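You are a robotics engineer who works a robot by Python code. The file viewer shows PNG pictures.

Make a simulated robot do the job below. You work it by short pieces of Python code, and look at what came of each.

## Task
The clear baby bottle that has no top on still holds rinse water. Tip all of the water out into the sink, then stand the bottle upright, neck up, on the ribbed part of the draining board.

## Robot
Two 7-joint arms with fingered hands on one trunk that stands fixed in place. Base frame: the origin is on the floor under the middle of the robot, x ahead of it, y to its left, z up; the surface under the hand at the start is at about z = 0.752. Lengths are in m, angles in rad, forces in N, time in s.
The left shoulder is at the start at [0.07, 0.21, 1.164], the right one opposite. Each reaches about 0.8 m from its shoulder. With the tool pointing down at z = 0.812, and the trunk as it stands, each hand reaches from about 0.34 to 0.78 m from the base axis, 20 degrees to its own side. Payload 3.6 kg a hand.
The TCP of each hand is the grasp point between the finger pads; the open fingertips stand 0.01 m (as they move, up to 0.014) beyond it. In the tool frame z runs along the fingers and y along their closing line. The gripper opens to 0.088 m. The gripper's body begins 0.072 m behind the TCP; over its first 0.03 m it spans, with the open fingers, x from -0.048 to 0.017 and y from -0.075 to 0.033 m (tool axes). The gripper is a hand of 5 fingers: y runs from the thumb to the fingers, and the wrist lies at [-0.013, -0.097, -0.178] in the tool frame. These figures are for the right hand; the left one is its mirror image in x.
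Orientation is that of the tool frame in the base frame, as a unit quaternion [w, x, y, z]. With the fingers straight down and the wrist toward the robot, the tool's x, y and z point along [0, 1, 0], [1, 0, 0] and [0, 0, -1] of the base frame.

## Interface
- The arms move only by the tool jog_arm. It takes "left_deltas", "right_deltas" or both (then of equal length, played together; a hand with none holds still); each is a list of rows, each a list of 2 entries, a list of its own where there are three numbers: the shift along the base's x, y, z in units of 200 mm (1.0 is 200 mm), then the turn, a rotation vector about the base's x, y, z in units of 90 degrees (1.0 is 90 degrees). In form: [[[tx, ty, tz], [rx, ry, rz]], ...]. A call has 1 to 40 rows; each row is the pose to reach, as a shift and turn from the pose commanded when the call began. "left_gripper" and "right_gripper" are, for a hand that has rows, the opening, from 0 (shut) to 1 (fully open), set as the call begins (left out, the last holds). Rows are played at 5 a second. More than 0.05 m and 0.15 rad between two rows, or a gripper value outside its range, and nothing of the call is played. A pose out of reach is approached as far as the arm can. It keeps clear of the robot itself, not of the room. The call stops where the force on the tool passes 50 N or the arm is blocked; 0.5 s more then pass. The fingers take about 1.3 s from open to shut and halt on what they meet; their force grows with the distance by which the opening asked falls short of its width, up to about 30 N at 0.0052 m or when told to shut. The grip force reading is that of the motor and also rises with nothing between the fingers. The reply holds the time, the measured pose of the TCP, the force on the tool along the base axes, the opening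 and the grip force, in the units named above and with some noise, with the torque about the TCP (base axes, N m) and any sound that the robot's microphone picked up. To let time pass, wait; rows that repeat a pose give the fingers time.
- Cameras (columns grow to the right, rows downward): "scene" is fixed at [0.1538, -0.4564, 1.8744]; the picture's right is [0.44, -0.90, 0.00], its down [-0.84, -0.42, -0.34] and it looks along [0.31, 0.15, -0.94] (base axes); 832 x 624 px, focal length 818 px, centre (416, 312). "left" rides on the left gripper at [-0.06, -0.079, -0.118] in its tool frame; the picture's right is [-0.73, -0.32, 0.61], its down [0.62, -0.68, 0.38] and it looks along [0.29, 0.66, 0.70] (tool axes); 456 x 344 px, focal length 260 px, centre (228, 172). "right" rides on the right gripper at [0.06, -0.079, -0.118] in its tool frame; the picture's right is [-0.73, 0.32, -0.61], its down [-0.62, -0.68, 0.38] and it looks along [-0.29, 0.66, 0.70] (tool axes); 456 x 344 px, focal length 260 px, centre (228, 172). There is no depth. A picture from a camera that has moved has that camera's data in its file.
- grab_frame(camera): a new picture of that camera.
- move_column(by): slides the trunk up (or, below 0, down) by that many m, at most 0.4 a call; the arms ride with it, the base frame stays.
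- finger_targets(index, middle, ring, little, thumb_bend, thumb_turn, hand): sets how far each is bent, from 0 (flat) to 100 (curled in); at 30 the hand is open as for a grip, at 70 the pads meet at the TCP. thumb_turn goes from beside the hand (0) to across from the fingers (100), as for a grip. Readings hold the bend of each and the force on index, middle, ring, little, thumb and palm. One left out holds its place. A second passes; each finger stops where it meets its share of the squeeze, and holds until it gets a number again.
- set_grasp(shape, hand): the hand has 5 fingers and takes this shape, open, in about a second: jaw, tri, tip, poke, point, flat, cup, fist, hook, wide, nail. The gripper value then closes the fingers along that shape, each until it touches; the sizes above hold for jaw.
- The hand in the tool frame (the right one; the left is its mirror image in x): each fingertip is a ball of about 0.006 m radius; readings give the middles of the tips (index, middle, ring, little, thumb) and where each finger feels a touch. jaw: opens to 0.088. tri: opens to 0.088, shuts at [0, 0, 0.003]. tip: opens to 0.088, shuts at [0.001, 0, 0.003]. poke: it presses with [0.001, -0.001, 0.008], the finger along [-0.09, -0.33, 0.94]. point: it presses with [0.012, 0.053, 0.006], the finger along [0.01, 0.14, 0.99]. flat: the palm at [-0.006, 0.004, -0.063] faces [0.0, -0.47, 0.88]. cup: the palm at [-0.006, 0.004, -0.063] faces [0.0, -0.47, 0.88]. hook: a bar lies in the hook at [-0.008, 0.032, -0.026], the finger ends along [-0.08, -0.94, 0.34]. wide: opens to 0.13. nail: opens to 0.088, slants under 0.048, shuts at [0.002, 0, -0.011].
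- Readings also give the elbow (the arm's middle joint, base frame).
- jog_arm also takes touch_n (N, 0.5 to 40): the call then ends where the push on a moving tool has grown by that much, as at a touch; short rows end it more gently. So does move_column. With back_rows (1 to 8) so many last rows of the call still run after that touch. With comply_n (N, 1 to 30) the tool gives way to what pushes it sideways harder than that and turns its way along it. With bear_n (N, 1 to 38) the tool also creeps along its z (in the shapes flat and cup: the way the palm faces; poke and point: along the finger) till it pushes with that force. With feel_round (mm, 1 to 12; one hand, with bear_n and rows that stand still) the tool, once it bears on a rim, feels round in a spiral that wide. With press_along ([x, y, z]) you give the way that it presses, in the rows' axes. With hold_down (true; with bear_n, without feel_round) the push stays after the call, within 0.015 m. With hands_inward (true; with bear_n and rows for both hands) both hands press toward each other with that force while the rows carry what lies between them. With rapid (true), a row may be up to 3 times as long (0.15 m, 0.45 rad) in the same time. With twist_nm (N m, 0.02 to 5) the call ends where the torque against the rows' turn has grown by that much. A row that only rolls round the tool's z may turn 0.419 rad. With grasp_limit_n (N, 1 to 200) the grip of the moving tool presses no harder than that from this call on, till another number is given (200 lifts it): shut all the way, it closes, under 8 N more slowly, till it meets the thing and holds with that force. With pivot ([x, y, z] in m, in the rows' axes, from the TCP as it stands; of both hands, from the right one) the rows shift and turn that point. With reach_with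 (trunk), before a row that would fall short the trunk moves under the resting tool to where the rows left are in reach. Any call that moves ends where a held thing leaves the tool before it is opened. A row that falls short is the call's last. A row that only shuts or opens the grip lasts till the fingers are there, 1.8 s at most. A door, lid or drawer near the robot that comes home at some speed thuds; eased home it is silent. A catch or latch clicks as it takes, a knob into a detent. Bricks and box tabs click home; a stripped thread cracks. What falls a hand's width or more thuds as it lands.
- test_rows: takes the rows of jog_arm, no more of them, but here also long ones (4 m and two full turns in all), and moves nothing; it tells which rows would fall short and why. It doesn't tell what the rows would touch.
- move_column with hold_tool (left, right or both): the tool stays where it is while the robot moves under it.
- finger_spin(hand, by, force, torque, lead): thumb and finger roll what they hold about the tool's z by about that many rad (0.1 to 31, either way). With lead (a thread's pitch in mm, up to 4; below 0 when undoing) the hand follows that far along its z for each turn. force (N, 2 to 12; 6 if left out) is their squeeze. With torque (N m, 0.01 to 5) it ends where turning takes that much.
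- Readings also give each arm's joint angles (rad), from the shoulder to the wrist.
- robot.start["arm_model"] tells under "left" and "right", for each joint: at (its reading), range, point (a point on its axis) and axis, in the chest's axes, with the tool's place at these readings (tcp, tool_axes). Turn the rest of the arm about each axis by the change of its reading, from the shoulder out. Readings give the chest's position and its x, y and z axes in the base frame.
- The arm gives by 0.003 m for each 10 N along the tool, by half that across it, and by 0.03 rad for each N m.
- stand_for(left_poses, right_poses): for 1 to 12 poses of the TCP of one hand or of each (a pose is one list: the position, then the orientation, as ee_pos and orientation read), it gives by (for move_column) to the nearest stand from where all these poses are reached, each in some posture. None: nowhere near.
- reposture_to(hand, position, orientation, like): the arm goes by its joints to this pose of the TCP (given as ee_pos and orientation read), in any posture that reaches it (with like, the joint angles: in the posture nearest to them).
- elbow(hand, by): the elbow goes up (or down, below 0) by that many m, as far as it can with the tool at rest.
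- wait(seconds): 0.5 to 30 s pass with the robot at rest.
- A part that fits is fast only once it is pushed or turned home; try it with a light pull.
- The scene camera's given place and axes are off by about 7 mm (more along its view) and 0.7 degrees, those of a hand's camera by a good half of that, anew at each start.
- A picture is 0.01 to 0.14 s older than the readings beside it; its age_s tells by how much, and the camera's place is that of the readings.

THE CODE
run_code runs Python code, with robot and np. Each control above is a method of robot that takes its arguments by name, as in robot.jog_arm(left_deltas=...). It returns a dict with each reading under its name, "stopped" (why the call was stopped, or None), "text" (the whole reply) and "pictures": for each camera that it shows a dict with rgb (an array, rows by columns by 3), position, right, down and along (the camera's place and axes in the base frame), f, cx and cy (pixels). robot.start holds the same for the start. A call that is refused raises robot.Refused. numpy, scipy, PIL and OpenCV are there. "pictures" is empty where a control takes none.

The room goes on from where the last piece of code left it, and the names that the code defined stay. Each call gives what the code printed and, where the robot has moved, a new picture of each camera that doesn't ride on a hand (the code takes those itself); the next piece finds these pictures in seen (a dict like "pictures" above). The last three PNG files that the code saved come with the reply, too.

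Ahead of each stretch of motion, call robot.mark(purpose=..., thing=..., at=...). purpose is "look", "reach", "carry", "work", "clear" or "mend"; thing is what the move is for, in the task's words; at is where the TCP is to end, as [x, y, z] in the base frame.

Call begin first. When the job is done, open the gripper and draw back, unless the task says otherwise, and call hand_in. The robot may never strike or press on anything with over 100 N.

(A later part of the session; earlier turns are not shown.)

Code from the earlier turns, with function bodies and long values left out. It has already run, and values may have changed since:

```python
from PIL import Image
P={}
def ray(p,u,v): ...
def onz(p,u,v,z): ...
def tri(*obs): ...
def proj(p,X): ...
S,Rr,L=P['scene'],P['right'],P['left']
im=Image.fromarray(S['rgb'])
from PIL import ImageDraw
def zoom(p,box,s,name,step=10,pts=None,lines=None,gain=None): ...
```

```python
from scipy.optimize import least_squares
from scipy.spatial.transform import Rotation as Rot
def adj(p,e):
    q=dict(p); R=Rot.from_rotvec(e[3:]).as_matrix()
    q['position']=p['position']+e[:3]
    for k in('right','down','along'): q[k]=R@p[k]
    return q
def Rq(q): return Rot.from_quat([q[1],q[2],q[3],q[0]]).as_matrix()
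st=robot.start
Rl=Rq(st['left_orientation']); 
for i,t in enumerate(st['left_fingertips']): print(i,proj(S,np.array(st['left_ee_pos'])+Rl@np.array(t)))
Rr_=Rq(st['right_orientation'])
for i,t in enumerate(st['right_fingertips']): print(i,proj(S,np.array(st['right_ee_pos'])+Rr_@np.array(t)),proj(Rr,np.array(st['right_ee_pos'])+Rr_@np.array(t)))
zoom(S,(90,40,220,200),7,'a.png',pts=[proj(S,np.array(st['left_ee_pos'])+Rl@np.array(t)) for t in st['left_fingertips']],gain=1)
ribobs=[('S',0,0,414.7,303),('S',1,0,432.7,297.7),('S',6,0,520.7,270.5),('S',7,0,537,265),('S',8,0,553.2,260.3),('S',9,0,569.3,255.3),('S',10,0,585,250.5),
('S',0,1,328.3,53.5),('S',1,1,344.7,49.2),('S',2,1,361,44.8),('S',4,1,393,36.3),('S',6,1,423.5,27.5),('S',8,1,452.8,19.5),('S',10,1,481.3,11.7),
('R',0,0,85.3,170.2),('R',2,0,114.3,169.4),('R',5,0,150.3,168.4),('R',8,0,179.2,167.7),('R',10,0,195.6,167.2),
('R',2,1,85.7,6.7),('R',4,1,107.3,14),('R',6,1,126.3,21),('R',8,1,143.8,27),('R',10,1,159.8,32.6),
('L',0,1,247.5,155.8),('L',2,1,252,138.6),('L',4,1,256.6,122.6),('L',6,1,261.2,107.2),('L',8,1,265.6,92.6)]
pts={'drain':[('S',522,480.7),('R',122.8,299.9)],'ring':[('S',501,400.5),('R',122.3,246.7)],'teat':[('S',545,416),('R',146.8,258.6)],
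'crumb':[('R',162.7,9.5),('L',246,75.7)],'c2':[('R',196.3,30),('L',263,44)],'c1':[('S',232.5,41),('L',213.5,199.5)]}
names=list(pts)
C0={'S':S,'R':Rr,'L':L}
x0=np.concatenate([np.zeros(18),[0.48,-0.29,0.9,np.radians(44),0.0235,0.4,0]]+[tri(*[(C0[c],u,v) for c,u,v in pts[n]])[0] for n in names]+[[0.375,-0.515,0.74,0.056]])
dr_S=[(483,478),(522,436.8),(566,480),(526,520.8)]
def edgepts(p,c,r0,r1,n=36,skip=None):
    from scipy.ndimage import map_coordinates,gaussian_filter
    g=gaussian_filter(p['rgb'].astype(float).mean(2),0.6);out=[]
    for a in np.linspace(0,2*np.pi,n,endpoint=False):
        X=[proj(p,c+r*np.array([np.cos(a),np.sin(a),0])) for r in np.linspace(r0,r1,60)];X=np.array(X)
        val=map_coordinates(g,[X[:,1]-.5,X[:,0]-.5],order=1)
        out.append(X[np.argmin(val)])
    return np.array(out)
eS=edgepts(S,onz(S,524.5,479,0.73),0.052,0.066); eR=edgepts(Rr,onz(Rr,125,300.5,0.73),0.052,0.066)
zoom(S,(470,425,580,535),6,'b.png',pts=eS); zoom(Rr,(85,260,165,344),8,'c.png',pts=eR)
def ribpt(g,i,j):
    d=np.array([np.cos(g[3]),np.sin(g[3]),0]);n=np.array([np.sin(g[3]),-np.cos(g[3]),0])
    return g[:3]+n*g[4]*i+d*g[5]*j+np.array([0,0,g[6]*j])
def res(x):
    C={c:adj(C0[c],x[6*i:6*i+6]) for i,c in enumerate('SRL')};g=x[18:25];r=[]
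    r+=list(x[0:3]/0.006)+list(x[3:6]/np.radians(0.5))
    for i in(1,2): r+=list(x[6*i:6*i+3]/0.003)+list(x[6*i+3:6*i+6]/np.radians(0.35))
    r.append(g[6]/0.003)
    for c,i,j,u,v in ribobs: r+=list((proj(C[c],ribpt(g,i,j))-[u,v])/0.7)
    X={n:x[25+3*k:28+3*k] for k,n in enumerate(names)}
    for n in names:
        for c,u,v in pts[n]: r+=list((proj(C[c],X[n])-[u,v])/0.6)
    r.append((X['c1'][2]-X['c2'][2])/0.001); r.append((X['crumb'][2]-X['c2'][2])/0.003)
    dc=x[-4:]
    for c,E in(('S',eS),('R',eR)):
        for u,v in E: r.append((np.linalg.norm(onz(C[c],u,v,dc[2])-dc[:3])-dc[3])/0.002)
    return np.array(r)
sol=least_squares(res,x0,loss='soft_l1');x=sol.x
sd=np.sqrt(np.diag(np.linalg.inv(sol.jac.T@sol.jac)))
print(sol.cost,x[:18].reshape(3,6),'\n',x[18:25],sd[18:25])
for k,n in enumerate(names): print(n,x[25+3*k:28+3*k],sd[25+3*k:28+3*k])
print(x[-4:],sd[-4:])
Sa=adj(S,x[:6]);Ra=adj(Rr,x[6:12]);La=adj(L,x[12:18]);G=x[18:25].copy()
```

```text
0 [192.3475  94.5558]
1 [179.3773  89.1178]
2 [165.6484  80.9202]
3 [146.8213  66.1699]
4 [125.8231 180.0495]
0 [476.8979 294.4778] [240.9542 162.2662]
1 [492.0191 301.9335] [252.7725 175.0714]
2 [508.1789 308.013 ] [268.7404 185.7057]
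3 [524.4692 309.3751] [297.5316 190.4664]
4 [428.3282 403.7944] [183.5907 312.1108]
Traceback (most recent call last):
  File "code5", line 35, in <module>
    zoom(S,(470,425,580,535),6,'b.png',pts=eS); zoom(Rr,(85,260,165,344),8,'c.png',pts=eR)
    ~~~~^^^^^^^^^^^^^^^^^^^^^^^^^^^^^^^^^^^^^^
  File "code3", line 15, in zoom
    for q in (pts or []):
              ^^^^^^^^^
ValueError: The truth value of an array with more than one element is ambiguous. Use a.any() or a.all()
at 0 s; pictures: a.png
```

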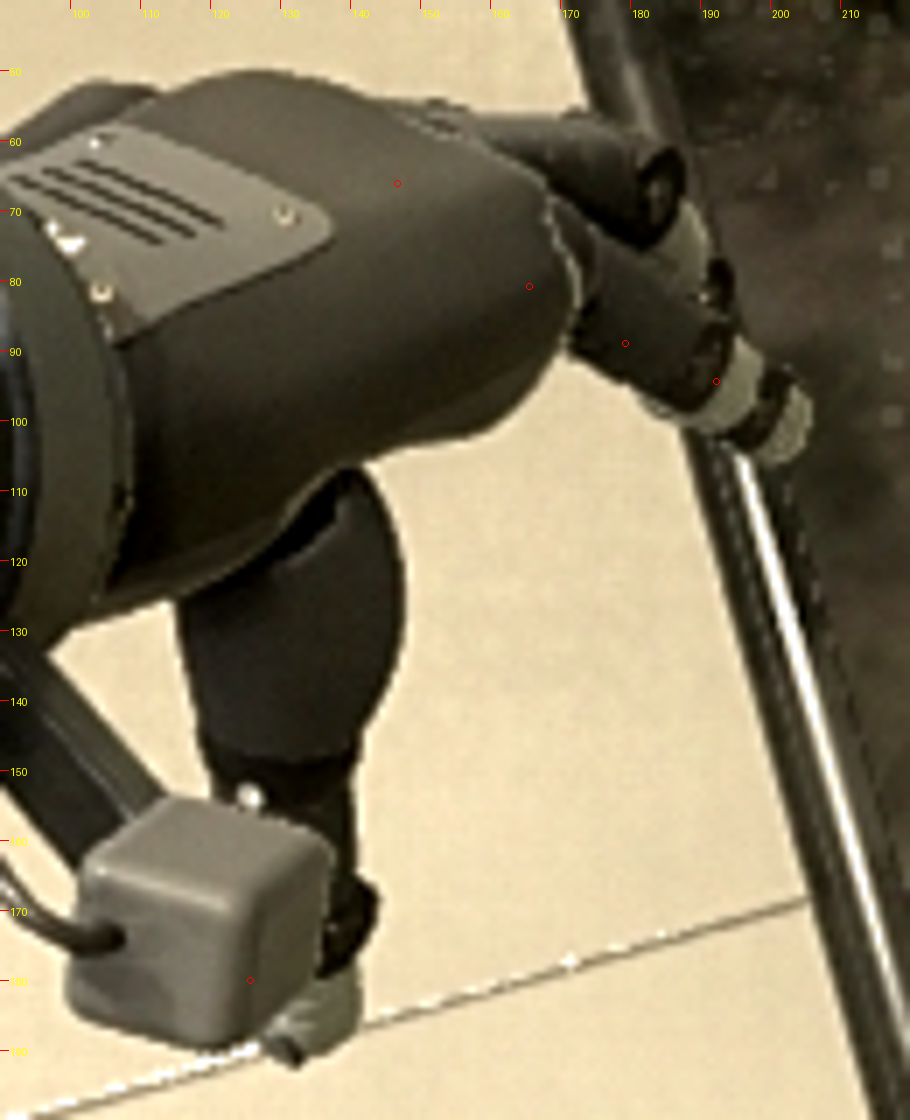

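```python
zoom(S,(470,425,580,535),6,'b.png',pts=list(eS)); zoom(Rr,(85,260,165,344),8,'c.png',pts=list(eR))
thL=np.array(st['left_ee_pos'])+Rl@np.array(st['left_fingertips'][4])
def ribpt(g,i,j):
    d=np.array([np.cos(g[3]),np.sin(g[3]),0]);n=np.array([np.sin(g[3]),-np.cos(g[3]),0])
    return g[:3]+n*g[4]*i+d*g[5]*j+np.array([0,0,g[6]*j])
def res(x):
    C={c:adj(C0[c],x[6*i:6*i+6]) for i,c in enumerate('SRL')};g=x[18:25];r=[]
    r+=list(x[0:3]/0.006)+list(x[3:6]/np.radians(0.5))
    for i in(1,2): r+=list(x[6*i:6*i+3]/0.003)+list(x[6*i+3:6*i+6]/np.radians(0.35))
    r.append(g[6]/0.003)
    r+=list((proj(C['S'],thL)-[133,185.5])/2.5)
    for c,i,j,u,v in ribobs: r+=list((proj(C[c],ribpt(g,i,j))-[u,v])/0.7)
    X={n:x[25+3*k:28+3*k] for k,n in enumerate(names)}
    for n in names:
        for c,u,v in pts[n]: r+=list((proj(C[c],X[n])-[u,v])/0.6)
    r.append((X['c1'][2]-X['c2'][2])/0.001); r.append((X['crumb'][2]-X['c2'][2])/0.003)
    dc=x[-4:]
    for c,E in(('S',eS),('R',eR)):
        for u,v in E: r.append((np.linalg.norm(onz(C[c],u,v,dc[2])-dc[:3])-dc[3])/0.002)
    return np.array(r)
sol=least_squares(res,x0,loss='soft_l1');x=sol.x
sd=np.sqrt(np.diag(np.linalg.inv(sol.jac.T@sol.jac)))
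print(sol.cost,x[:18].reshape(3,6),'\n',x[18:25],sd[18:25])
for k,n in enumerate(names): print(n,x[25+3*k:28+3*k],sd[25+3*k:28+3*k])
print(x[-4:],sd[-4:])
Sa=adj(S,x[:6]);Ra=adj(Rr,x[6:12]);La=adj(L,x[12:18]);G=x[18:25].copy()
print(proj(Sa,thL))
print('spout tip',tri((Sa,729,374),(Ra,326,257.5)))
for z in (0.73,0.752): print(onz(Sa,609.2,545,z))
```

```text
19.005437871468935 [[ 0.003   0.0016  0.0021  0.0042  0.0018  0.0038]
 [-0.0011  0.0007 -0.0001 -0.0004  0.0028 -0.0016]
 [ 0.0005  0.0012  0.001   0.003  -0.0029  0.0005]] 
 [ 0.4797 -0.2884  0.9093  0.7775  0.0232  0.3979  0.0006] [0.0036 0.0026 0.0078 0.0052 0.0003 0.0052 0.0025]
drain [ 0.3671 -0.5069  0.7404] [0.0039 0.0045 0.013 ]
ring [ 0.4455 -0.4351  0.7828] [0.0046 0.0036 0.013 ]
teat [ 0.4554 -0.4979  0.7723] [0.0046 0.0043 0.0122]
crumb [ 1.0032 -0.13    0.9178] [0.0136 0.0043 0.0099]
c2 [ 1.0588 -0.2262  0.9173] [0.0147 0.0039 0.0099]
c1 [0.7161 0.1205 0.9173] [0.0076 0.0068 0.01  ]
[ 0.3666 -0.5068  0.7661  0.0553] [0.0036 0.0043 0.0107 0.0008]
[131.7421 184.5836]
spout tip (array([ 0.4627, -0.6174,  1.1551]), [np.float64(0.00035358267877085275), np.float64(0.00035358267877057535)])
[ 0.3428 -0.6477  0.73  ]
[ 0.3392 -0.644   0.752 ]
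at 0 s; pictures: b.png, c.png
```

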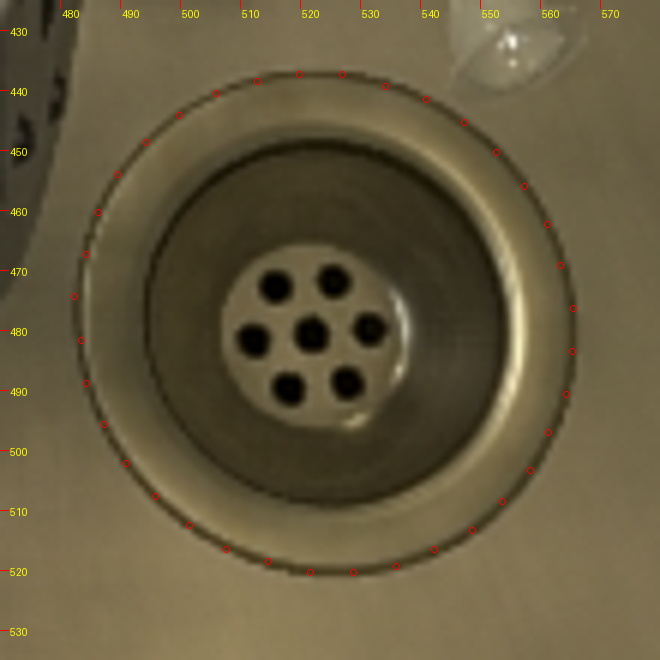

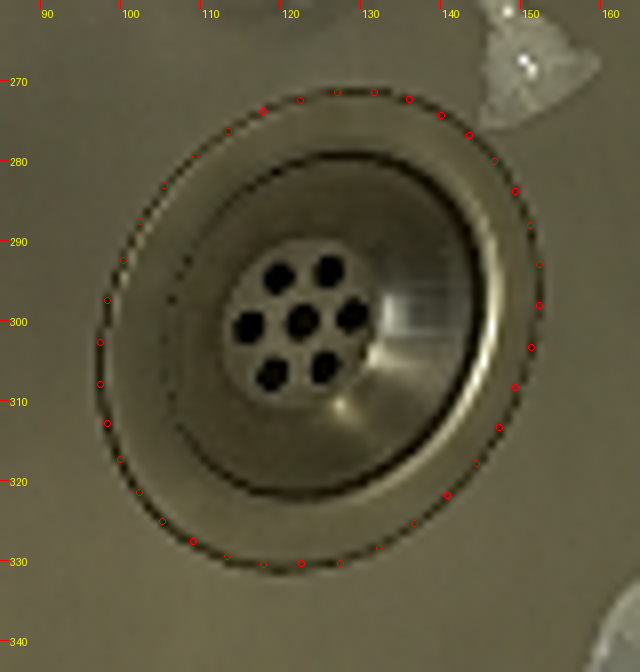

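```python
def res2(x): return np.append(res(x),(x[-2]-0.752)/0.003)
sol=least_squares(res2,x,loss='soft_l1');x=sol.x
sd=np.sqrt(np.diag(np.linalg.inv(sol.jac.T@sol.jac)))
print(sol.cost,x[:18].reshape(3,6),'\n',x[18:25],sd[18:25])
for k,n in enumerate(names): print(n,x[25+3*k:28+3*k],sd[25+3*k:28+3*k])
print(x[-4:])
Sa=adj(S,x[:6]);Ra=adj(Rr,x[6:12]);La=adj(L,x[12:18]);G=x[18:25].copy();DR=x[-4:-1].copy()
dv=np.array([np.cos(G[3]),np.sin(G[3]),0]);nv=np.array([np.sin(G[3]),-np.cos(G[3]),0])
def sk(X): X=np.array(X);return np.stack([(X-DR)@dv,(X-DR)@nv,X[...,2]],-1)
def W(a,b,z): return np.array([DR[0],DR[1],0])+a*dv+b*nv+np.array([0,0,z])
print('spout',tri((Sa,729,374),(Ra,326,257.5))[0],sk(tri((Sa,729,374),(Ra,326,257.5))[0]))
print('tap base',sk(onz(Sa,795,378,0.905)))
B=onz(Sa,609.2,545,0.755);print('bottle',B,sk(B))
for u,v in [(510,289),(570,276),(620,289),(660,335),(700,420),(735,510),(738,560),(715,600),(680,622),(460,615)]: print('rim',u,v,sk(onz(Sa,u,v,0.897)))
for u,v in [(35,310),(38,260),(45,220),(70,193),(110,180)]: print('rimR',u,v,sk(onz(Ra,u,v,0.897)))
for u,v in [(570,355),(610,400),(660,510),(660,555),(600,595),(520,620)]: print('floor edge',sk(onz(Sa,u,v,0.765)))
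print('front edge',sk(onz(Sa,200,120,0.905)),sk(onz(Sa,330,590,0.905)),'wall',sk(onz(Sa,690,130,0.905)),sk(onz(Sa,790,325,0.905)))
print('ribs',sk(ribpt(G,0,0)),sk(ribpt(G,10,1)))
print('bottles',sk(onz(Sa,648,85,0.905)),sk(onz(Sa,620,25,0.905)))
for n,X in [('shoulder',[0.07,-0.21,1.164]),('base',[0,0,0])]: print(n,sk(X))
# top-down rectified view
import cv2
def ortho(p,z,a0=-0.35,a1=0.7,b0=-0.35,b1=0.4,s=1200):
    A,Bb=np.meshgrid(np.linspace(a1,a0,int((a1-a0)*s)),np.linspace(b1,b0,int((b1-b0)*s)))
    X=np.array([DR[0],DR[1],z])+A[...,None]*dv+Bb[...,None]*nv-p['position']
    zz=X@p['along'];u=p['cx']+p['f']*(X@p['right'])/zz-.5;v=p['cy']+p['f']*(X@p['down'])/zz-.5
    im=Image.fromarray(cv2.remap(p['rgb'],u.astype('f'),v.astype('f'),cv2.INTER_CUBIC));d=ImageDraw.Draw(im)
    for a in np.arange(-0.3,0.7,0.1): d.line([((a1-a)*s,0),((a1-a)*s,im.size[1])],fill=(255,0,0));d.text(((a1-a)*s+2,2),f'{a:.1f}')
    for b in np.arange(-0.3,0.4,0.1): d.line([(0,(b1-b)*s),(im.size[0],(b1-b)*s)],fill=(255,0,0));d.text((2,(b1-b)*s+2),f'{b:.1f}')
    return im
ortho(Sa,0.898).save('a.png');ortho(Ra,0.898).save('b.png')
def circ(p,c,r): return [proj(p,np.array(c)+r*np.array([np.cos(a),np.sin(a),0])) for a in np.linspace(0,2*np.pi,50)]
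zoom(S,(570,500,660,590),12,'c.png',lines=[circ(Sa,B,0.029),circ(Sa,B+[0,0,0.065],0.028),circ(Sa,B+[0,0,0.095],0.018)])
```

```text
19.729794603257883 [[ 0.0019  0.0008  0.0067  0.0026  0.0021  0.0037]
 [-0.0009 -0.     -0.002   0.      0.0029 -0.0027]
 [ 0.0006  0.0014  0.0006  0.0032 -0.0021  0.0012]] 
 [ 0.4821 -0.2888  0.9026  0.7775  0.0235  0.4017  0.0009] [0.0032 0.0027 0.0063 0.0053 0.0003 0.0047 0.0025]
drain [ 0.369  -0.5104  0.7273] [0.0037 0.0041 0.0085]
ring [ 0.4485 -0.4374  0.7708] [0.004  0.0036 0.0094]
teat [ 0.4585 -0.5012  0.7605] [0.004  0.0039 0.0083]
crumb [ 1.0115 -0.1291  0.9112] [0.0126 0.0042 0.0089]
c2 [ 1.0675 -0.2265  0.9107] [0.0137 0.004  0.0089]
c1 [0.7208 0.1242 0.9107] [0.007  0.0062 0.009 ]
[ 0.3685 -0.5104  0.7529  0.0562]
spout [ 0.4653 -0.6216  1.1504] [-0.009   0.1471  1.1504]
tap base [-0.0041  0.3346  0.905 ]
bottle [ 0.3381 -0.647   0.755 ] [-0.1175  0.0759  0.755 ]
rim 510 289 [0.2181 0.0439 0.897 ]
rim 570 276 [0.2109 0.1242 0.897 ]
rim 620 289 [0.174  0.1789 0.897 ]
rim 660 335 [0.1004 0.2025 0.897 ]
rim 700 420 [-0.0151  0.2046  0.897 ]
rim 735 510 [-0.126   0.1984  0.897 ]
rim 738 560 [-0.1783  0.1772  0.897 ]
rim 715 600 [-0.2097  0.1334  0.897 ]
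rim 680 622 [-0.2189  0.0861  0.897 ]
rim 460 615 [-0.1353 -0.1467  0.897 ]
rimR 35 310 [ 0.0379 -0.1633  0.897 ]
rimR 38 260 [ 0.1023 -0.1554  0.897 ]
rimR 45 220 [ 0.1591 -0.1428  0.897 ]
rimR 70 193 [ 0.199  -0.1056  0.897 ]
rimR 110 180 [ 0.2181 -0.0394  0.897 ]
floor edge [0.1413 0.1212 0.765 ]
floor edge [0.0629 0.1499 0.765 ]
floor edge [-0.0967  0.1553  0.765 ]
floor edge [-0.1497  0.1319  0.765 ]
floor edge [-0.1713  0.0384  0.765 ]
floor edge [-0.1677 -0.0703  0.765 ]
front edge [ 0.5858 -0.2796  0.905 ] [-0.0646 -0.2782  0.905 ] wall [0.3594 0.3594 0.905 ] [0.0601 0.3603 0.905 ]
ribs [ 0.2364 -0.0783  0.9026] [0.6381 0.1563 0.9035]
bottles [0.4449 0.3338 0.905 ] [0.5524 0.3365 0.905 ]
shoulder [-0.002  -0.4235  1.164 ]
base [ 0.0955 -0.6223  0.    ]
at 0 s; pictures: a.png, b.png, c.png
```

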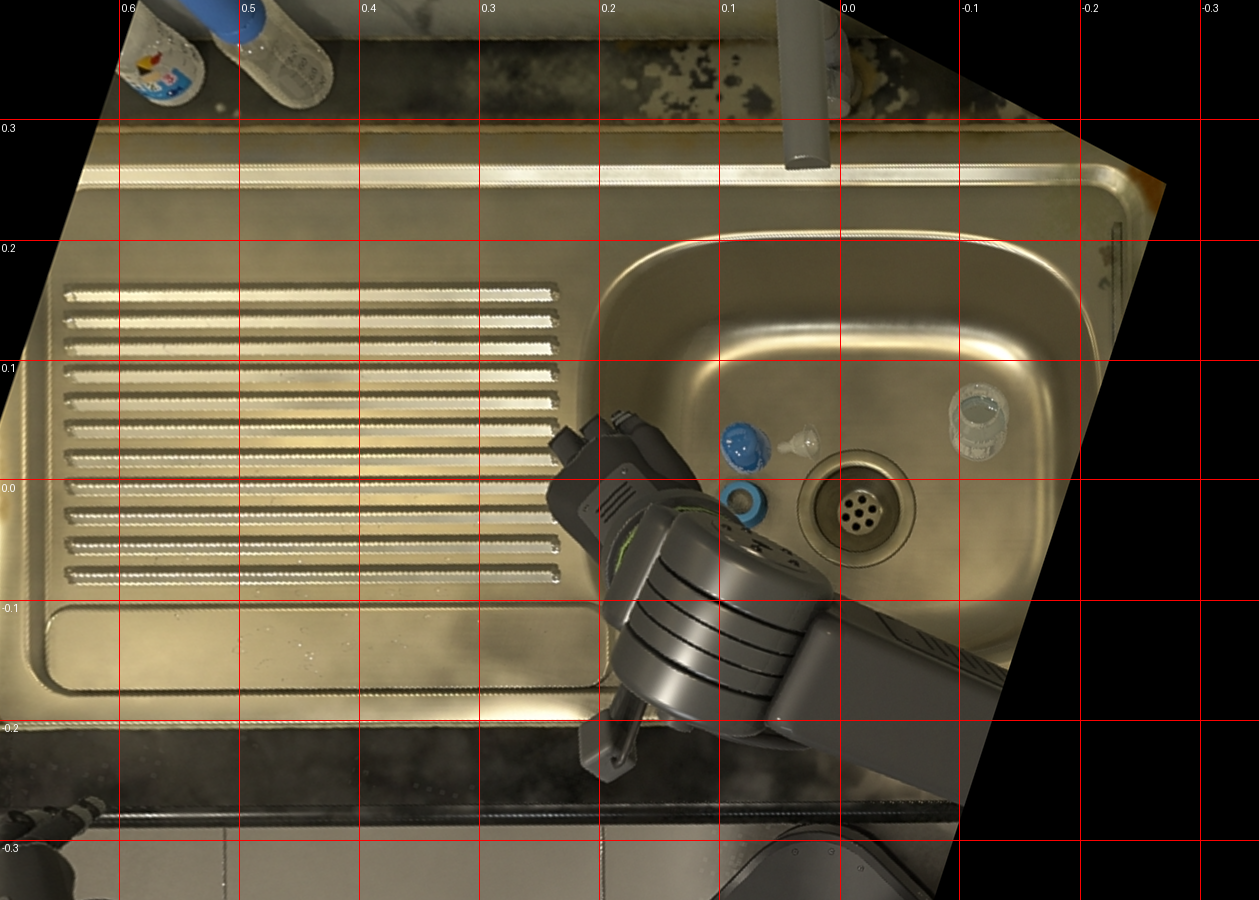

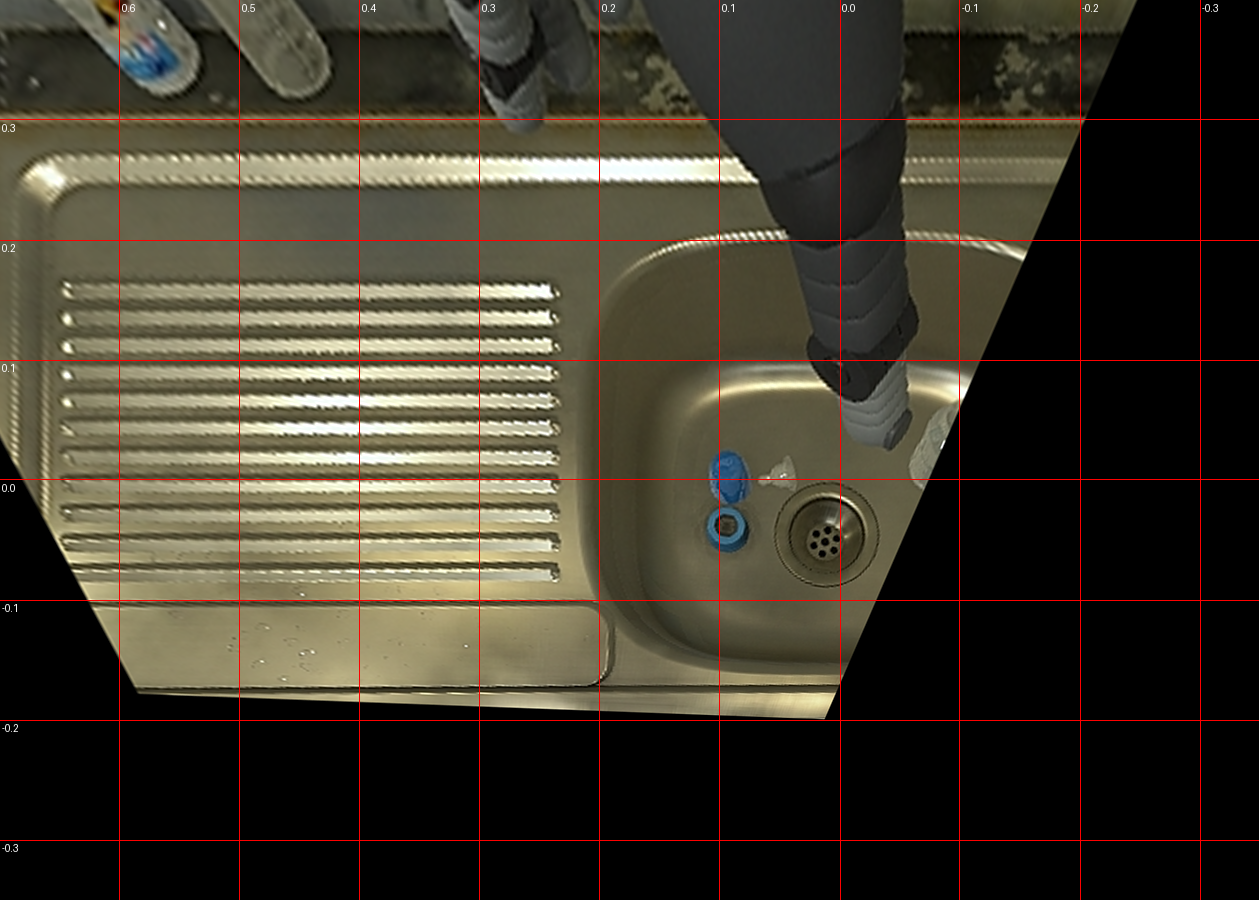

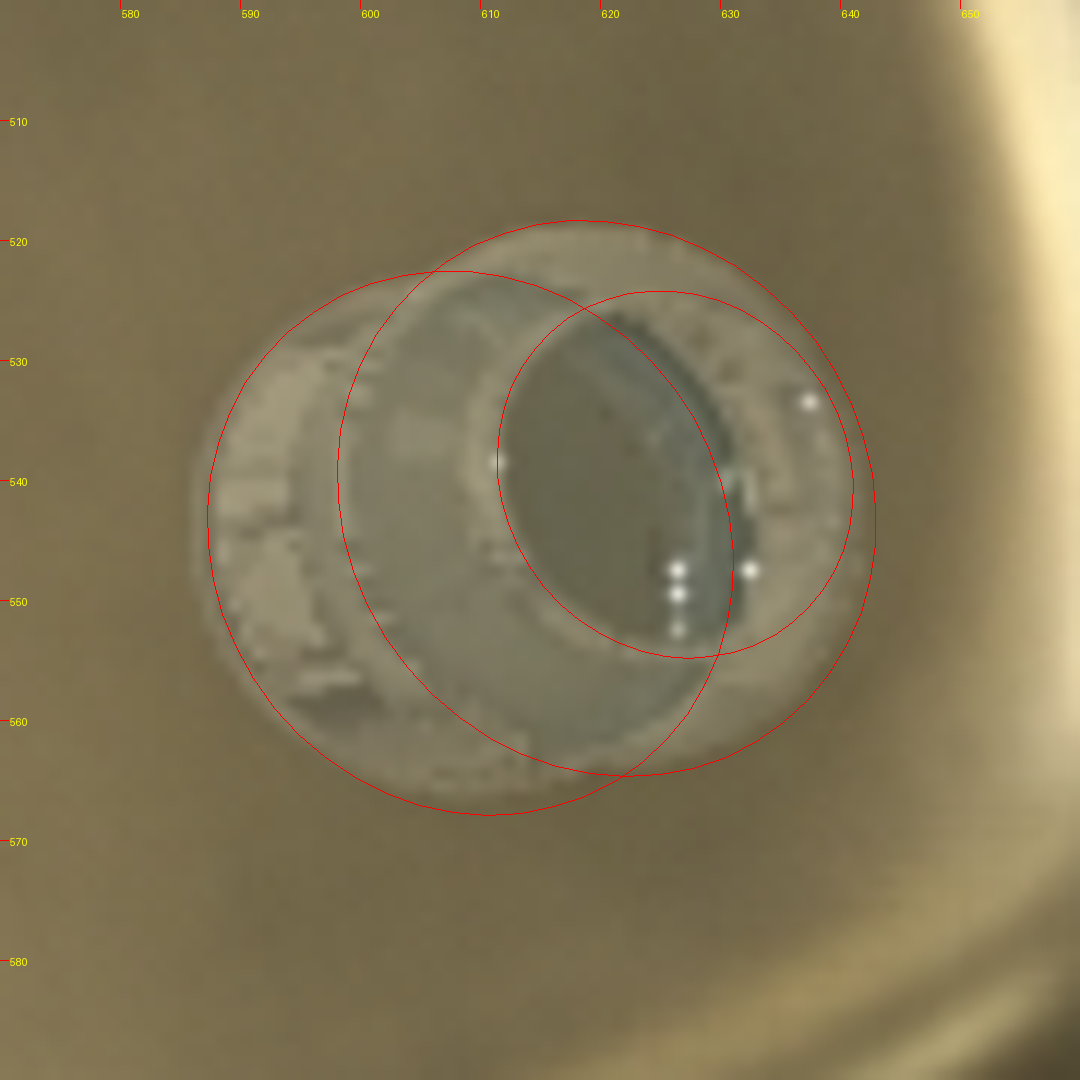

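```python
AM=st['arm_model']['right']
q0=np.array(AM['at']);QR=np.array(AM['range']);JP=np.array(AM['point']);JA=np.array(AM['axis']);JA/=np.linalg.norm(JA,axis=1)[:,None]
T0=np.array(AM['tcp']);R0=np.array(AM['tool_axes']).T
U_,_,V_=np.linalg.svd(R0);R0=U_@V_
CH=np.array(st['chest position']);CA=np.array(st['chest axes']).T
def rod(a,t):
    K=np.array([[0,-a[2],a[1]],[a[2],0,-a[0]],[-a[1],a[0],0]]);return np.eye(3)+np.sin(t)*K+(1-np.cos(t))*K@K
def fk(q,h=0):
    R=CA.copy();t=CH+[0,0,h];ps=[];ax=[]
    for i in range(7):
        ps.append(R@JP[i]+t);ax.append(R@JA[i])
        Ri=rod(JA[i],q[i]-q0[i]);t=t+R@(JP[i]-Ri@JP[i]);R=R@Ri
    return R@T0+t,R@R0,np.array(ps),np.array(ax)
print(fk(q0)[:3])
def ik(p,R,q,h=0,it=40,pull=0.03):
    q=q.copy();mid=QR.mean(1);half=(QR[:,1]-QR[:,0])/2
    for k in range(it):
        t,Rc,ps,ax=fk(q,h)
        e=np.concatenate([p-t,0.3*Rot.from_matrix(R@Rc.T).as_rotvec()])
        J=np.vstack([np.cross(ax,t-ps).T,0.3*ax.T])
        Ji=J.T@np.linalg.inv(J@J.T+1e-4*np.eye(6))
        s=(q-mid)/half
        dq=Ji@e+(np.eye(7)-Ji@J)@(-pull*(s+4*s**7))*(k<it-4)
        m=np.abs(dq).max()
        if m>0.3: dq*=0.3/m
        q=np.clip(q+dq,QR[:,0],QR[:,1])
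    t,Rc,ps,ax=fk(q,h)
    return q,np.linalg.norm(np.concatenate([p-t,0.3*Rot.from_matrix(R@Rc.T).as_rotvec()]))
def grip_R(phi,th):
    a=np.array([np.cos(phi),np.sin(phi),0]);u=np.array([0,0,1.])
    z=np.cos(th)*a-np.sin(th)*u;x=np.sin(th)*a+np.cos(th)*u
    return np.stack([x,np.cross(z,x),z],1)
HS=[([0.005,0.05,0],.011),([-0.023,0.05,0],.011),([-0.036,0.048,-0.016],.011),([0.008,0.05,-0.025],.012),([-0.036,0.045,-0.035],.012),([0,-0.05,0],.011),([0,-0.045,-0.03],.014),([0,-0.04,-0.06],.02),
([-0.03,0.015,-0.07],.022),([0.0,0.015,-0.07],.022),([-0.015,-0.02,-0.085],.036),([-0.013,-0.045,-0.11],.042),([-0.013,-0.07,-0.143],.052),([-0.013,-0.097,-0.178],.06),([0.063,-0.087,-0.126],.026)]
HC=np.array([h[0] for h in HS]);HR=np.array([h[1] for h in HS])
def clear(X):
    s=sk(X);a,b,z=s[...,0],s[...,1],s[...,2]
    inset=0.02*np.clip((0.9-z)/0.15,0,1)
    rr=0.12;qa=np.abs(a)-(0.218-rr);qb=np.abs(b-0.022)-(0.182-rr)
    din=-(np.hypot(np.maximum(qa,0),np.maximum(qb,0))+np.minimum(np.maximum(qa,qb),0)-rr)-inset
    top=np.where(b<-0.17,0.913,0.905)
    d=np.where(din>0,np.where(z>0.91,np.hypot(din,z-0.91),np.minimum(din,z-0.755)),z-top)
    d=np.where(b<-0.29,np.hypot(b+0.29,np.maximum(z-0.91,0)),d)
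    d=np.minimum(d,0.36-b)
    def seg(p0,p1):
        p0=np.array(p0);v=np.array(p1)-p0;t=np.clip((s-p0)@v/(v@v),0,1);return np.linalg.norm(s-p0-t[...,None]*v,axis=-1)
    d=np.minimum(d,seg([-0.009,0.147,1.15],[-0.009,0.335,1.15])-0.025)
    d=np.minimum(d,seg([-0.005,0.335,0.9],[-0.009,0.335,1.15])-0.04)
    return d
def armclear(q,h=0):
    t,R,ps,ax=fk(q,h)
    d1=clear(t+HC@R.T)-HR
    F=np.array([ps[5]+(ps[3]-ps[5])*s for s in np.linspace(0.15,1,7)]+[ps[1]+(ps[3]-ps[1])*s for s in (0.3,0.6)])
    d2=clear(F)-0.055
    return d1.min(),int(d1.argmin()),d2.min()
def marg(q): return np.minimum(q-QR[:,0],QR[:,1]-q).min()
B=np.array([0.338,-0.646,0.753])
rng=np.random.default_rng(0)
for h in (0,0.1):
  for th in (20,30,40,50):
    for phi in (-60,-80,-100,-120,-140):
        R=grip_R(np.radians(phi),np.radians(th));p=B+[0,0,0.055]
        q,e=ik(p,R,np.array([0.7,1.0,0,1.0,0,0,0.]),h,it=80)
        print(h,th,phi,np.round(q,2),round(e,3),round(marg(q),2),np.round(armclear(q,h),3),np.round(fk(q,h)[2][3],2))
```

```text
(array([ 0.3411, -0.3977,  1.2556]), array([[-0.0008,  1.    ,  0.0005],
       [ 1.    ,  0.0008, -0.0002],
       [-0.0002,  0.0005, -1.    ]]), array([[ 0.0707, -0.1426,  1.1656],
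       [ 0.0707, -0.2105,  1.1656],
       [ 0.0424, -0.2919,  1.1977],
       [-0.001 , -0.4827,  1.2908],
       [ 0.078 , -0.4758,  1.3477],
       [ 0.2442, -0.4103,  1.4333],
       [ 0.2772, -0.4103,  1.3894]]))
0 20 -60 [ 0.9  -0.19  1.81  1.53  0.4   0.18  0.12] 0.0 0.21 [ 0.014  2.    -0.053] [ 0.31 -0.18  0.97]
0 20 -80 [ 0.89 -0.1   1.68  1.26  0.66  0.74 -0.01] 0.0 0.3 [ 0.014  2.    -0.043] [ 0.31 -0.21  0.97]
0 20 -100 [0.97 0.14 1.73 0.79 0.58 1.26 0.17] 0.0 0.15 [ 0.014  2.    -0.001] [ 0.32 -0.28  0.99]
0 20 -120 [1.   0.5  1.93 0.11 0.47 1.41 0.42] 0.145 0.0 [-0.008  2.     0.043] [ 0.28 -0.38  1.02]
0 20 -140 [1.08 0.56 1.96 0.03 0.56 1.41 0.53] 0.244 0.0 [-0.003  5.     0.071] [ 0.28 -0.4   1.04]
0 30 -60 [ 1.12 -0.12  2.01  1.58  0.21  0.09 -0.01] 0.0 0.28 [ 0.019  2.    -0.012] [ 0.34 -0.2   1.02]
0 30 -80 [ 1.06 -0.08  1.83  1.32  0.64  0.65 -0.23] 0.0 0.32 [ 0.019  2.    -0.005] [ 0.34 -0.21  1.01]
0 30 -100 [ 1.05  0.12  1.78  0.9   0.65  1.19 -0.04] 0.0 0.23 [0.019 2.    0.02 ] [ 0.33 -0.28  1.01]
0 30 -120 [1.05 0.52 2.   0.14 0.5  1.41 0.3 ] 0.125 0.0 [-0.003  2.     0.056] [ 0.28 -0.39  1.03]
0 30 -140 [1.11 0.61 2.05 0.03 0.57 1.41 0.46] 0.226 0.0 [-0.007  5.     0.07 ] [ 0.28 -0.41  1.05]
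0 40 -60 [ 1.32 -0.02  2.15  1.6   0.05  0.07 -0.16] 0.0 0.38 [0.024 1.    0.033] [ 0.36 -0.23  1.07]
0 40 -80 [ 1.2  -0.02  1.94  1.34  0.64  0.63 -0.46] 0.0 0.38 [0.024 1.    0.032] [ 0.35 -0.23  1.04]
0 40 -100 [ 1.14  0.14  1.84  0.96  0.69  1.15 -0.23] 0.0 0.26 [0.024 1.    0.045] [ 0.34 -0.28  1.03]
0 40 -120 [1.17 0.44 2.04 0.43 0.55 1.41 0.1 ] 0.073 0.0 [0.012 1.    0.073] [ 0.31 -0.36  1.05]
0 40 -140 [1.15 0.64 2.16 0.07 0.56 1.41 0.36] 0.204 0.0 [-0.008  5.     0.07 ] [ 0.27 -0.41  1.06]
0 50 -60 [ 1.49  0.1   2.26  1.58 -0.    0.13 -0.4 ] 0.0 0.3 [0.027 1.    0.069] [ 0.37 -0.26  1.12]
0 50 -80 [ 1.3   0.05  2.01  1.33  0.68  0.68 -0.68] 0.0 0.45 [0.027 1.    0.065] [ 0.36 -0.25  1.07]
0 50 -100 [ 1.22  0.2   1.9   0.97  0.73  1.16 -0.41] 0.0 0.25 [0.027 1.    0.072] [ 0.34 -0.3   1.05]
0 50 -120 [1.15 0.56 2.07 0.25 0.64 1.41 0.02] 0.1 0.0 [0.008 1.    0.066] [ 0.29 -0.4   1.05]
0 50 -140 [ 1.15  0.88 -1.64  0.34 -1.71  1.41  0.49] 0.203 0.0 [-0.087  5.     0.073] [ 0.27 -0.43  1.08]
0.1 20 -60 [ 0.57 -0.07  1.56  1.08  0.64  0.49  0.25] 0.0 0.33 [ 0.014  2.    -0.038] [ 0.24 -0.22  1.01]
0.1 20 -80 [0.67 0.11 1.53 0.68 0.74 1.01 0.28] 0.0 0.41 [ 0.014  2.    -0.007] [ 0.26 -0.27  1.03]
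0.1 20 -100 [0.77 0.42 1.73 0.08 0.6  1.41 0.49] 0.037 0.0 [0.024 2.    0.047] [ 0.25 -0.36  1.07]
0.1 20 -120 [0.85 0.48 1.88 0.03 0.58 1.41 0.54] 0.127 0.0 [0.029 2.    0.079] [ 0.26 -0.38  1.09]
0.1 20 -140 [1.   0.35 1.98 0.45 0.6  1.33 0.49] 0.18 0.09 [0.048 2.    0.106] [ 0.3  -0.34  1.11]
0.1 30 -60 [ 0.78 -0.07  1.83  1.19  0.52  0.32  0.  ] 0.0 0.33 [ 0.019  2.    -0.01 ] [ 0.28 -0.22  1.04]
0.1 30 -80 [0.77 0.07 1.67 0.84 0.77 0.88 0.01] 0.0 0.47 [0.019 2.    0.015] [ 0.28 -0.26  1.04]
0.1 30 -100 [0.81 0.43 1.74 0.14 0.72 1.41 0.31] 0.017 0.0 [0.028 2.    0.064] [ 0.26 -0.36  1.08]
0.1 30 -120 [0.88 0.52 1.97 0.03 0.6  1.41 0.42] 0.108 0.0 [0.032 2.    0.095] [ 0.26 -0.39  1.09]
0.1 30 -140 [0.95 0.56 2.05 0.03 0.64 1.41 0.52] 0.189 0.0 [0.044 2.    0.113] [ 0.26 -0.39  1.11]
0.1 40 -60 [ 0.98  0.    2.05  1.24  0.43  0.24 -0.24] 0.0 0.4 [0.024 1.    0.028] [ 0.32 -0.24  1.08]
0.1 40 -80 [ 0.87  0.08  1.79  0.92  0.82  0.82 -0.26] 0.0 0.48 [0.024 1.    0.042] [ 0.3  -0.26  1.07]
0.1 40 -100 [0.85 0.37 1.68 0.34 0.92 1.35 0.05] 0.009 0.06 [0.03  1.    0.076] [ 0.28 -0.35  1.08]
0.1 40 -120 [0.92 0.54 2.07 0.08 0.61 1.41 0.28] 0.088 0.0 [0.037 1.    0.11 ] [ 0.26 -0.39  1.1 ]
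0.1 40 -140 [0.97 0.61 2.16 0.03 0.65 1.41 0.43] 0.169 0.0 [0.045 5.    0.09 ] [ 0.26 -0.4   1.12]
0.1 50 -60 [ 1.13  0.1   2.2   1.24  0.42  0.25 -0.53] 0.0 0.36 [0.027 1.    0.064] [ 0.34 -0.26  1.12]
0.1 50 -80 [ 0.96  0.13  1.87  0.94  0.88  0.83 -0.51] 0.0 0.53 [0.027 1.    0.069] [ 0.31 -0.28  1.09]
0.1 50 -100 [ 0.89  0.46  1.75  0.25  0.98  1.37 -0.09] 0.003 0.04 [0.029 1.    0.099] [ 0.27 -0.37  1.1 ]
0.1 50 -120 [0.96 0.55 2.11 0.16 0.7  1.41 0.12] 0.065 0.0 [0.037 1.    0.109] [ 0.27 -0.39  1.11]
0.1 50 -140 [ 0.95  0.69 -1.35  0.03 -1.85  1.41  0.39] 0.144 0.0 [0.026 1.    0.078] [ 0.28 -0.38  1.12]
at 0 s; pictures: none, as the robot has not moved
```

```python
from scipy.optimize import minimize
LH=np.array([[0.403,-0.081,1.27],[0.40,-0.07,1.32],[0.33,-0.065,1.40],[0.30,-0.065,1.44],[0.323,-0.141,1.375]])
def lefthand(q,h=0):
    t,R,ps,ax=fk(q,h)
    F=np.array([ps[5]+(ps[3]-ps[5])*s for s in np.linspace(0,1,6)]+[ps[1]+(ps[3]-ps[1])*s for s in (0.5,0.75)]+list(t+HC@R.T))
    return (np.linalg.norm(F[:,None]-LH[None]-[0,0,h],axis=2)-0.12).min()
def ik_sw(p,R,q,ez,h=0):
    def f(q):
        t,Rc,ps,ax=fk(q,h)
        return np.concatenate([(p-t)*10,3*Rot.from_matrix(R@Rc.T).as_rotvec(),[ps[3][2]-ez]])
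    s=least_squares(f,np.clip(q,QR[:,0]+1e-3,QR[:,1]-1e-3),bounds=(QR[:,0],QR[:,1]));return s.x,np.linalg.norm(s.fun[:6])/10
for phi in(-55,-65,-75):
  R=grip_R(np.radians(phi),np.radians(42));p=B+[0,0,0.052]
  q=np.array([1.3,0,2.1,1.55,0.2,0.2,-0.3])
  for ez in (1.03,1.08,1.13,1.18,1.22):
    q,e=ik_sw(p,R,q,ez);print(phi,ez,np.round(q,2),round(e,3),np.round(armclear(q),3),np.round(fk(q)[2][3],2),round(lefthand(q),3))
def rows_from(p0,R0_,poses): return [[list(map(float,(p-p0)/0.2)),list(map(float,Rot.from_matrix(R@R0_.T).as_rotvec()/(np.pi/2)))] for p,R in poses]
p0=np.array(st['right_ee_pos']);Rs=Rq(st['right_orientation'])
Rg=grip_R(np.radians(-65),np.radians(42));pg=B+[0,0,0.052]
pre=pg-0.12*Rg[:,2]
rv=Rot.from_matrix(Rg@Rs.T).as_rotvec();print(rv,np.linalg.norm(rv))
poses=[(p0+(pre-p0)*s,Rot.from_rotvec(rv*s).as_matrix()@Rs) for s in np.linspace(0.1,1,10)]+[(pg,Rg)]
r=robot.test_rows(right_deltas=rows_from(p0,Rs,poses));print(r)
```

```text
-55 1.03 [ 1.15 -0.1   1.96  1.64 -1.28 -0.21  1.28] 0.0 [0.022 1.    0.009] [ 0.35 -0.21  1.03] 0.152
-55 1.08 [ 1.34  0.    2.18  1.64  0.5  -0.05 -0.71] 0.0 [0.022 1.    0.032] [ 0.37 -0.24  1.08] 0.128
-55 1.13 [ 1.52  0.16  2.4   1.64  1.3  -0.27 -1.74] 0.0 [0.022 1.    0.047] [ 0.37 -0.28  1.13] 0.126
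-55 1.18 [ 1.65  0.32  2.57  1.64  1.27 -0.47 -1.9 ] 0.0 [0.022 1.    0.052] [ 0.36 -0.32  1.16] 0.143
-55 1.22 [ 1.65  0.32  2.57  1.64  1.26 -0.47 -1.9 ] 0.001 [0.023 1.    0.052] [ 0.36 -0.32  1.16] 0.143
-65 1.03 [ 1.15 -0.09  1.91  1.53  1.1   0.35 -1.01] 0.0 [0.022 1.    0.017] [ 0.35 -0.21  1.03] 0.153
-65 1.08 [ 1.34  0.01  2.16  1.53  0.24  0.2  -0.36] 0.0 [0.022 1.    0.042] [ 0.37 -0.24  1.08] 0.128
-65 1.13 [ 1.52  0.16  2.41  1.53 -0.96  0.31  0.62] 0.0 [0.022 1.    0.061] [ 0.37 -0.28  1.13] 0.125
-65 1.18 [ 1.63  0.3   2.57  1.54 -1.32  0.46  0.82] 0.0 [0.022 1.    0.069] [ 0.36 -0.32  1.16] 0.142
-65 1.22 [ 1.63  0.3   2.57  1.54 -1.32  0.46  0.82] 0.001 [0.023 1.    0.069] [ 0.36 -0.32  1.16] 0.142
-75 1.03 [ 1.14 -0.06  1.88  1.41  0.87  0.58 -0.69] 0.0 [0.022 1.    0.022] [ 0.35 -0.22  1.03] 0.157
-75 1.08 [ 1.34  0.04  2.15  1.41  0.27  0.45 -0.3 ] 0.0 [0.022 1.    0.054] [ 0.36 -0.25  1.08] 0.134
-75 1.13 [ 1.53  0.2   2.43  1.41 -0.54  0.49  0.27] 0.0 [0.022 1.    0.078] [ 0.37 -0.29  1.13] 0.134
-75 1.18 [ 1.6   0.3   2.57  1.41 -0.86  0.57  0.48] 0.0 [0.022 1.    0.084] [ 0.36 -0.32  1.15] 0.145
-75 1.22 [ 1.61  0.3   2.57  1.41 -0.86  0.57  0.48] 0.001 [0.023 1.    0.085] [ 0.36 -0.32  1.15] 0.144
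[ 0.2435 -1.1065 -2.4989] 2.7437074953390743
{'stopped': None, 'text': 'right hand would fall short: row 4, 5, 6, 7, 8, 9, 10, 11 (row 4: joint 4 at its end (1 is at the shoulder); short by 0.037 m and 0.244 rad; another posture of the arm reaches the last pose; with reach_with the robot looks for a place from which the rows are in reach)\nright fingertips at the last pose, as now bent (base frame): [[0.294, -0.67, 0.808], [0.29, -0.663, 0.797], [0.285, -0.652, 0.788], [0.278, -0.633, 0.789], [0.383, -0.625, 0.804]]', 'right hand would fall short': 'row 4, 5, 6, 7, 8, 9, 10, 11 (row 4: joint 4 at its end (1 is at the shoulder); short by 0.037 m and 0.244 rad; another posture of the arm reaches the last pose; with reach_with the robot looks for a place from which the rows are in reach)', 'right fingertips at the last pose, as now bent (base frame)': [[0.294, -0.67, 0.808], [0.29, -0.663, 0.797], [0.285, -0.652, 0.788], [0.278, -0.633, 0.789], [0.383, -0.625, 0.804]], 'pictures': {}}
at 0 s; pictures: scene
```

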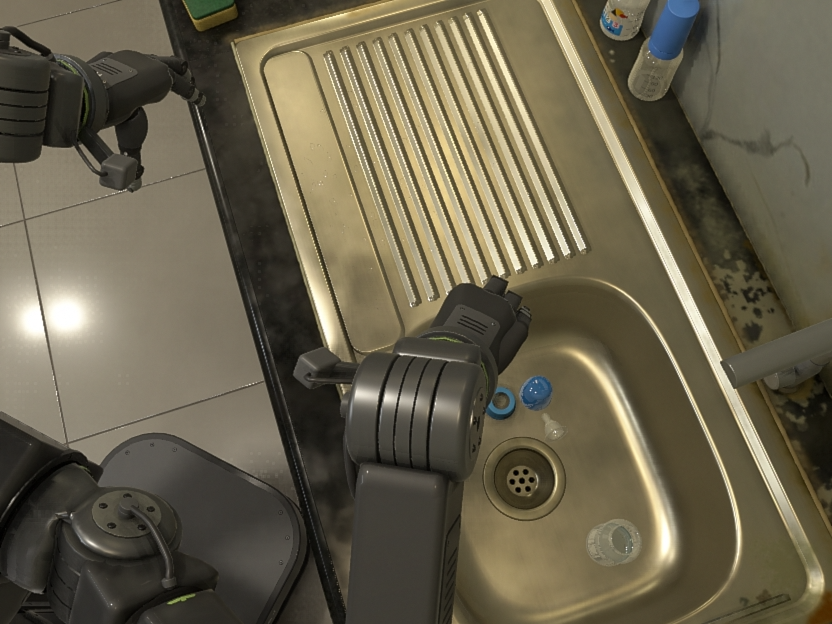

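```python
def sols(p,R,h=0,n=14,seeds=None):
    out=[]
    for k in range(n):
        q=QR[:,0]+(QR[:,1]-QR[:,0])*rng.uniform(0.1,0.9,7)
        q,e=ik(p,R,q,h,it=60,pull=0.01)
        if e<0.002: out.append(q)
    return out
for h in (0,0.1):
  for th in (45,55):
    for phi in (0,-15,-30,-45):
        R=grip_R(np.radians(phi),np.radians(th));p=B+[0,0,0.052]
        ss=sols(p,R,h)
        ss=[q for q in ss if armclear(q,h)[2]>0.0]
        ss.sort(key=lambda q:np.abs(q-q0).sum())
        for q in ss[:2]: print(h,th,phi,np.round(q,2),round(marg(q),2),np.round(armclear(q,h),3),np.round(fk(q,h)[2][3],2),round(np.abs(q-q0).sum(),1))
```

```text
0 45 0 [ 0.39  1.71 -1.48  1.7  -0.37 -0.7  -2.66] 0.34 [-0.006 13.     0.005] [ 0.07 -0.52  1.18] 5.4
0 45 0 [ 1.46  0.48  2.36  1.7  -0.2  -1.14 -1.13] 0.21 [-0.006 13.     0.021] [ 0.33 -0.37  1.12] 10.1
0 45 -15 [-0.6   1.78 -0.56  1.77 -0.01 -0.92 -2.6 ] 0.4 [ 0.01  13.     0.021] [ 0.12 -0.51  1.19] 6.0
0 45 -15 [ 2.63  1.39  2.52  1.77 -0.01 -0.92 -2.64] 0.04 [ 0.01 13.    0.02] [ 0.11 -0.52  1.19] 9.0
0 45 -45 [-1.15  2.09 -0.09  1.71 -2.42  1.08  0.72] 0.0 [0.023 1.    0.05 ] [ 0.22 -0.48  1.2 ] 7.4
0 45 -45 [ 0.95  1.5  -1.75  1.71 -2.69  1.36  0.27] 0.05 [0.023 1.    0.038] [ 0.11 -0.51  1.13] 7.5
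0 55 0 [ 1.65  0.54  2.39  1.72 -0.32 -0.92 -1.35] 0.18 [0.011 4.    0.049] [ 0.32 -0.39  1.17] 9.7
0 55 0 [ 1.07  1.75 -1.96  1.72  0.04 -0.64  3.  ] 0.0 [0.011 4.    0.027] [ 0.04 -0.52  1.17] 11.8
0 55 -15 [-0.87  2.03 -0.45  1.76  0.2  -0.78 -2.55] 0.28 [0.014 4.    0.054] [ 0.18 -0.49  1.23] 6.0
0 55 -15 [-0.37  1.76 -0.67  1.76  0.25 -0.85 -2.97] 0.03 [0.014 4.    0.047] [ 0.11 -0.51  1.2 ] 6.0
0 55 -30 [ 0.71  1.6  -1.5   1.74 -2.7   1.13 -0.03] 0.17 [0.02  2.    0.049] [ 0.08 -0.52  1.15] 6.8
0 55 -30 [-1.07  2.24 -0.37  1.74  0.58 -0.76 -2.41] 0.08 [0.02  2.    0.064] [ 0.24 -0.46  1.23] 6.8
0 55 -45 [-1.04  1.99 -0.06  1.67 -2.28  1.05  0.37] 0.11 [0.026 1.    0.074] [ 0.19 -0.49  1.2 ] 6.8
0 55 -45 [-1.04  2.01 -0.07  1.67 -2.27  1.03  0.38] 0.11 [0.026 1.    0.075] [ 0.2  -0.49  1.21] 6.9
0.1 45 0 [ 0.96  0.31  2.3   1.37  0.14 -1.02 -0.87] 0.26 [-0.006 13.     0.012] [ 0.29 -0.32  1.09] 10.6
0.1 45 0 [ 0.6   1.4  -1.85  1.37  2.63  0.74  0.72] 0.23 [-0.006 13.     0.01 ] [ 0.11 -0.51  1.2 ] 11.1
0.1 45 -15 [ 0.87  0.1   2.1   1.44  0.27 -0.72 -0.53] 0.46 [ 0.01  13.     0.004] [ 0.29 -0.27  1.06] 10.6
0.1 45 -30 [ 0.46  1.32 -1.49  1.44  0.13 -1.07 -2.76] 0.25 [0.02  2.    0.026] [ 0.12 -0.5   1.17] 6.7
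0.1 45 -30 [ 0.72  1.31 -1.82  1.44  0.17 -1.06 -2.68] 0.32 [0.02  2.    0.028] [ 0.14 -0.5   1.18] 6.9
0.1 45 -45 [ 0.37  1.23 -1.24  1.37 -2.84  1.26  0.3 ] 0.02 [0.023 1.    0.038] [ 0.13 -0.49  1.15] 8.0
0.1 45 -45 [ 0.4   1.23 -1.29  1.37 -2.83  1.25  0.32] 0.03 [0.023 1.    0.039] [ 0.13 -0.49  1.15] 8.0
0.1 55 0 [ 0.68  1.44 -1.84  1.41 -0.23 -0.64 -2.81] 0.19 [0.011 4.    0.038] [ 0.11 -0.51  1.21] 6.0
0.1 55 0 [ 0.21  1.44 -1.3   1.41 -0.21 -0.63 -2.92] 0.09 [0.011 4.    0.036] [ 0.09 -0.51  1.2 ] 6.0
0.1 55 -15 [ 0.87  1.39 -1.99  1.46  0.11 -0.82 -2.9 ] 0.11 [0.014 4.    0.049] [ 0.12 -0.51  1.21] 6.8
0.1 55 -15 [ 1.04  0.17  2.2   1.46  0.01 -0.64 -0.64] 0.37 [0.014 4.    0.036] [ 0.32 -0.28  1.1 ] 10.3
0.1 55 -30 [ 0.64  1.35 -1.62  1.44 -2.79  1.01  0.15] 0.07 [0.02  2.    0.054] [ 0.13 -0.5   1.19] 7.9
0.1 55 -30 [ 0.96  1.33 -2.02  1.44 -2.75  0.99  0.23] 0.11 [0.02  2.    0.056] [ 0.14 -0.5   1.2 ] 8.6
0.1 55 -45 [ 0.81  1.26 -1.76  1.36  0.59 -1.15 -2.95] 0.05 [0.026 1.    0.069] [ 0.15 -0.49  1.18] 7.6
0.1 55 -45 [ 0.81  1.26 -1.75  1.36 -2.55  1.16  0.19] 0.26 [0.026 1.    0.069] [ 0.15 -0.49  1.18] 7.9
at 0 s; pictures: none, as the robot has not moved
```

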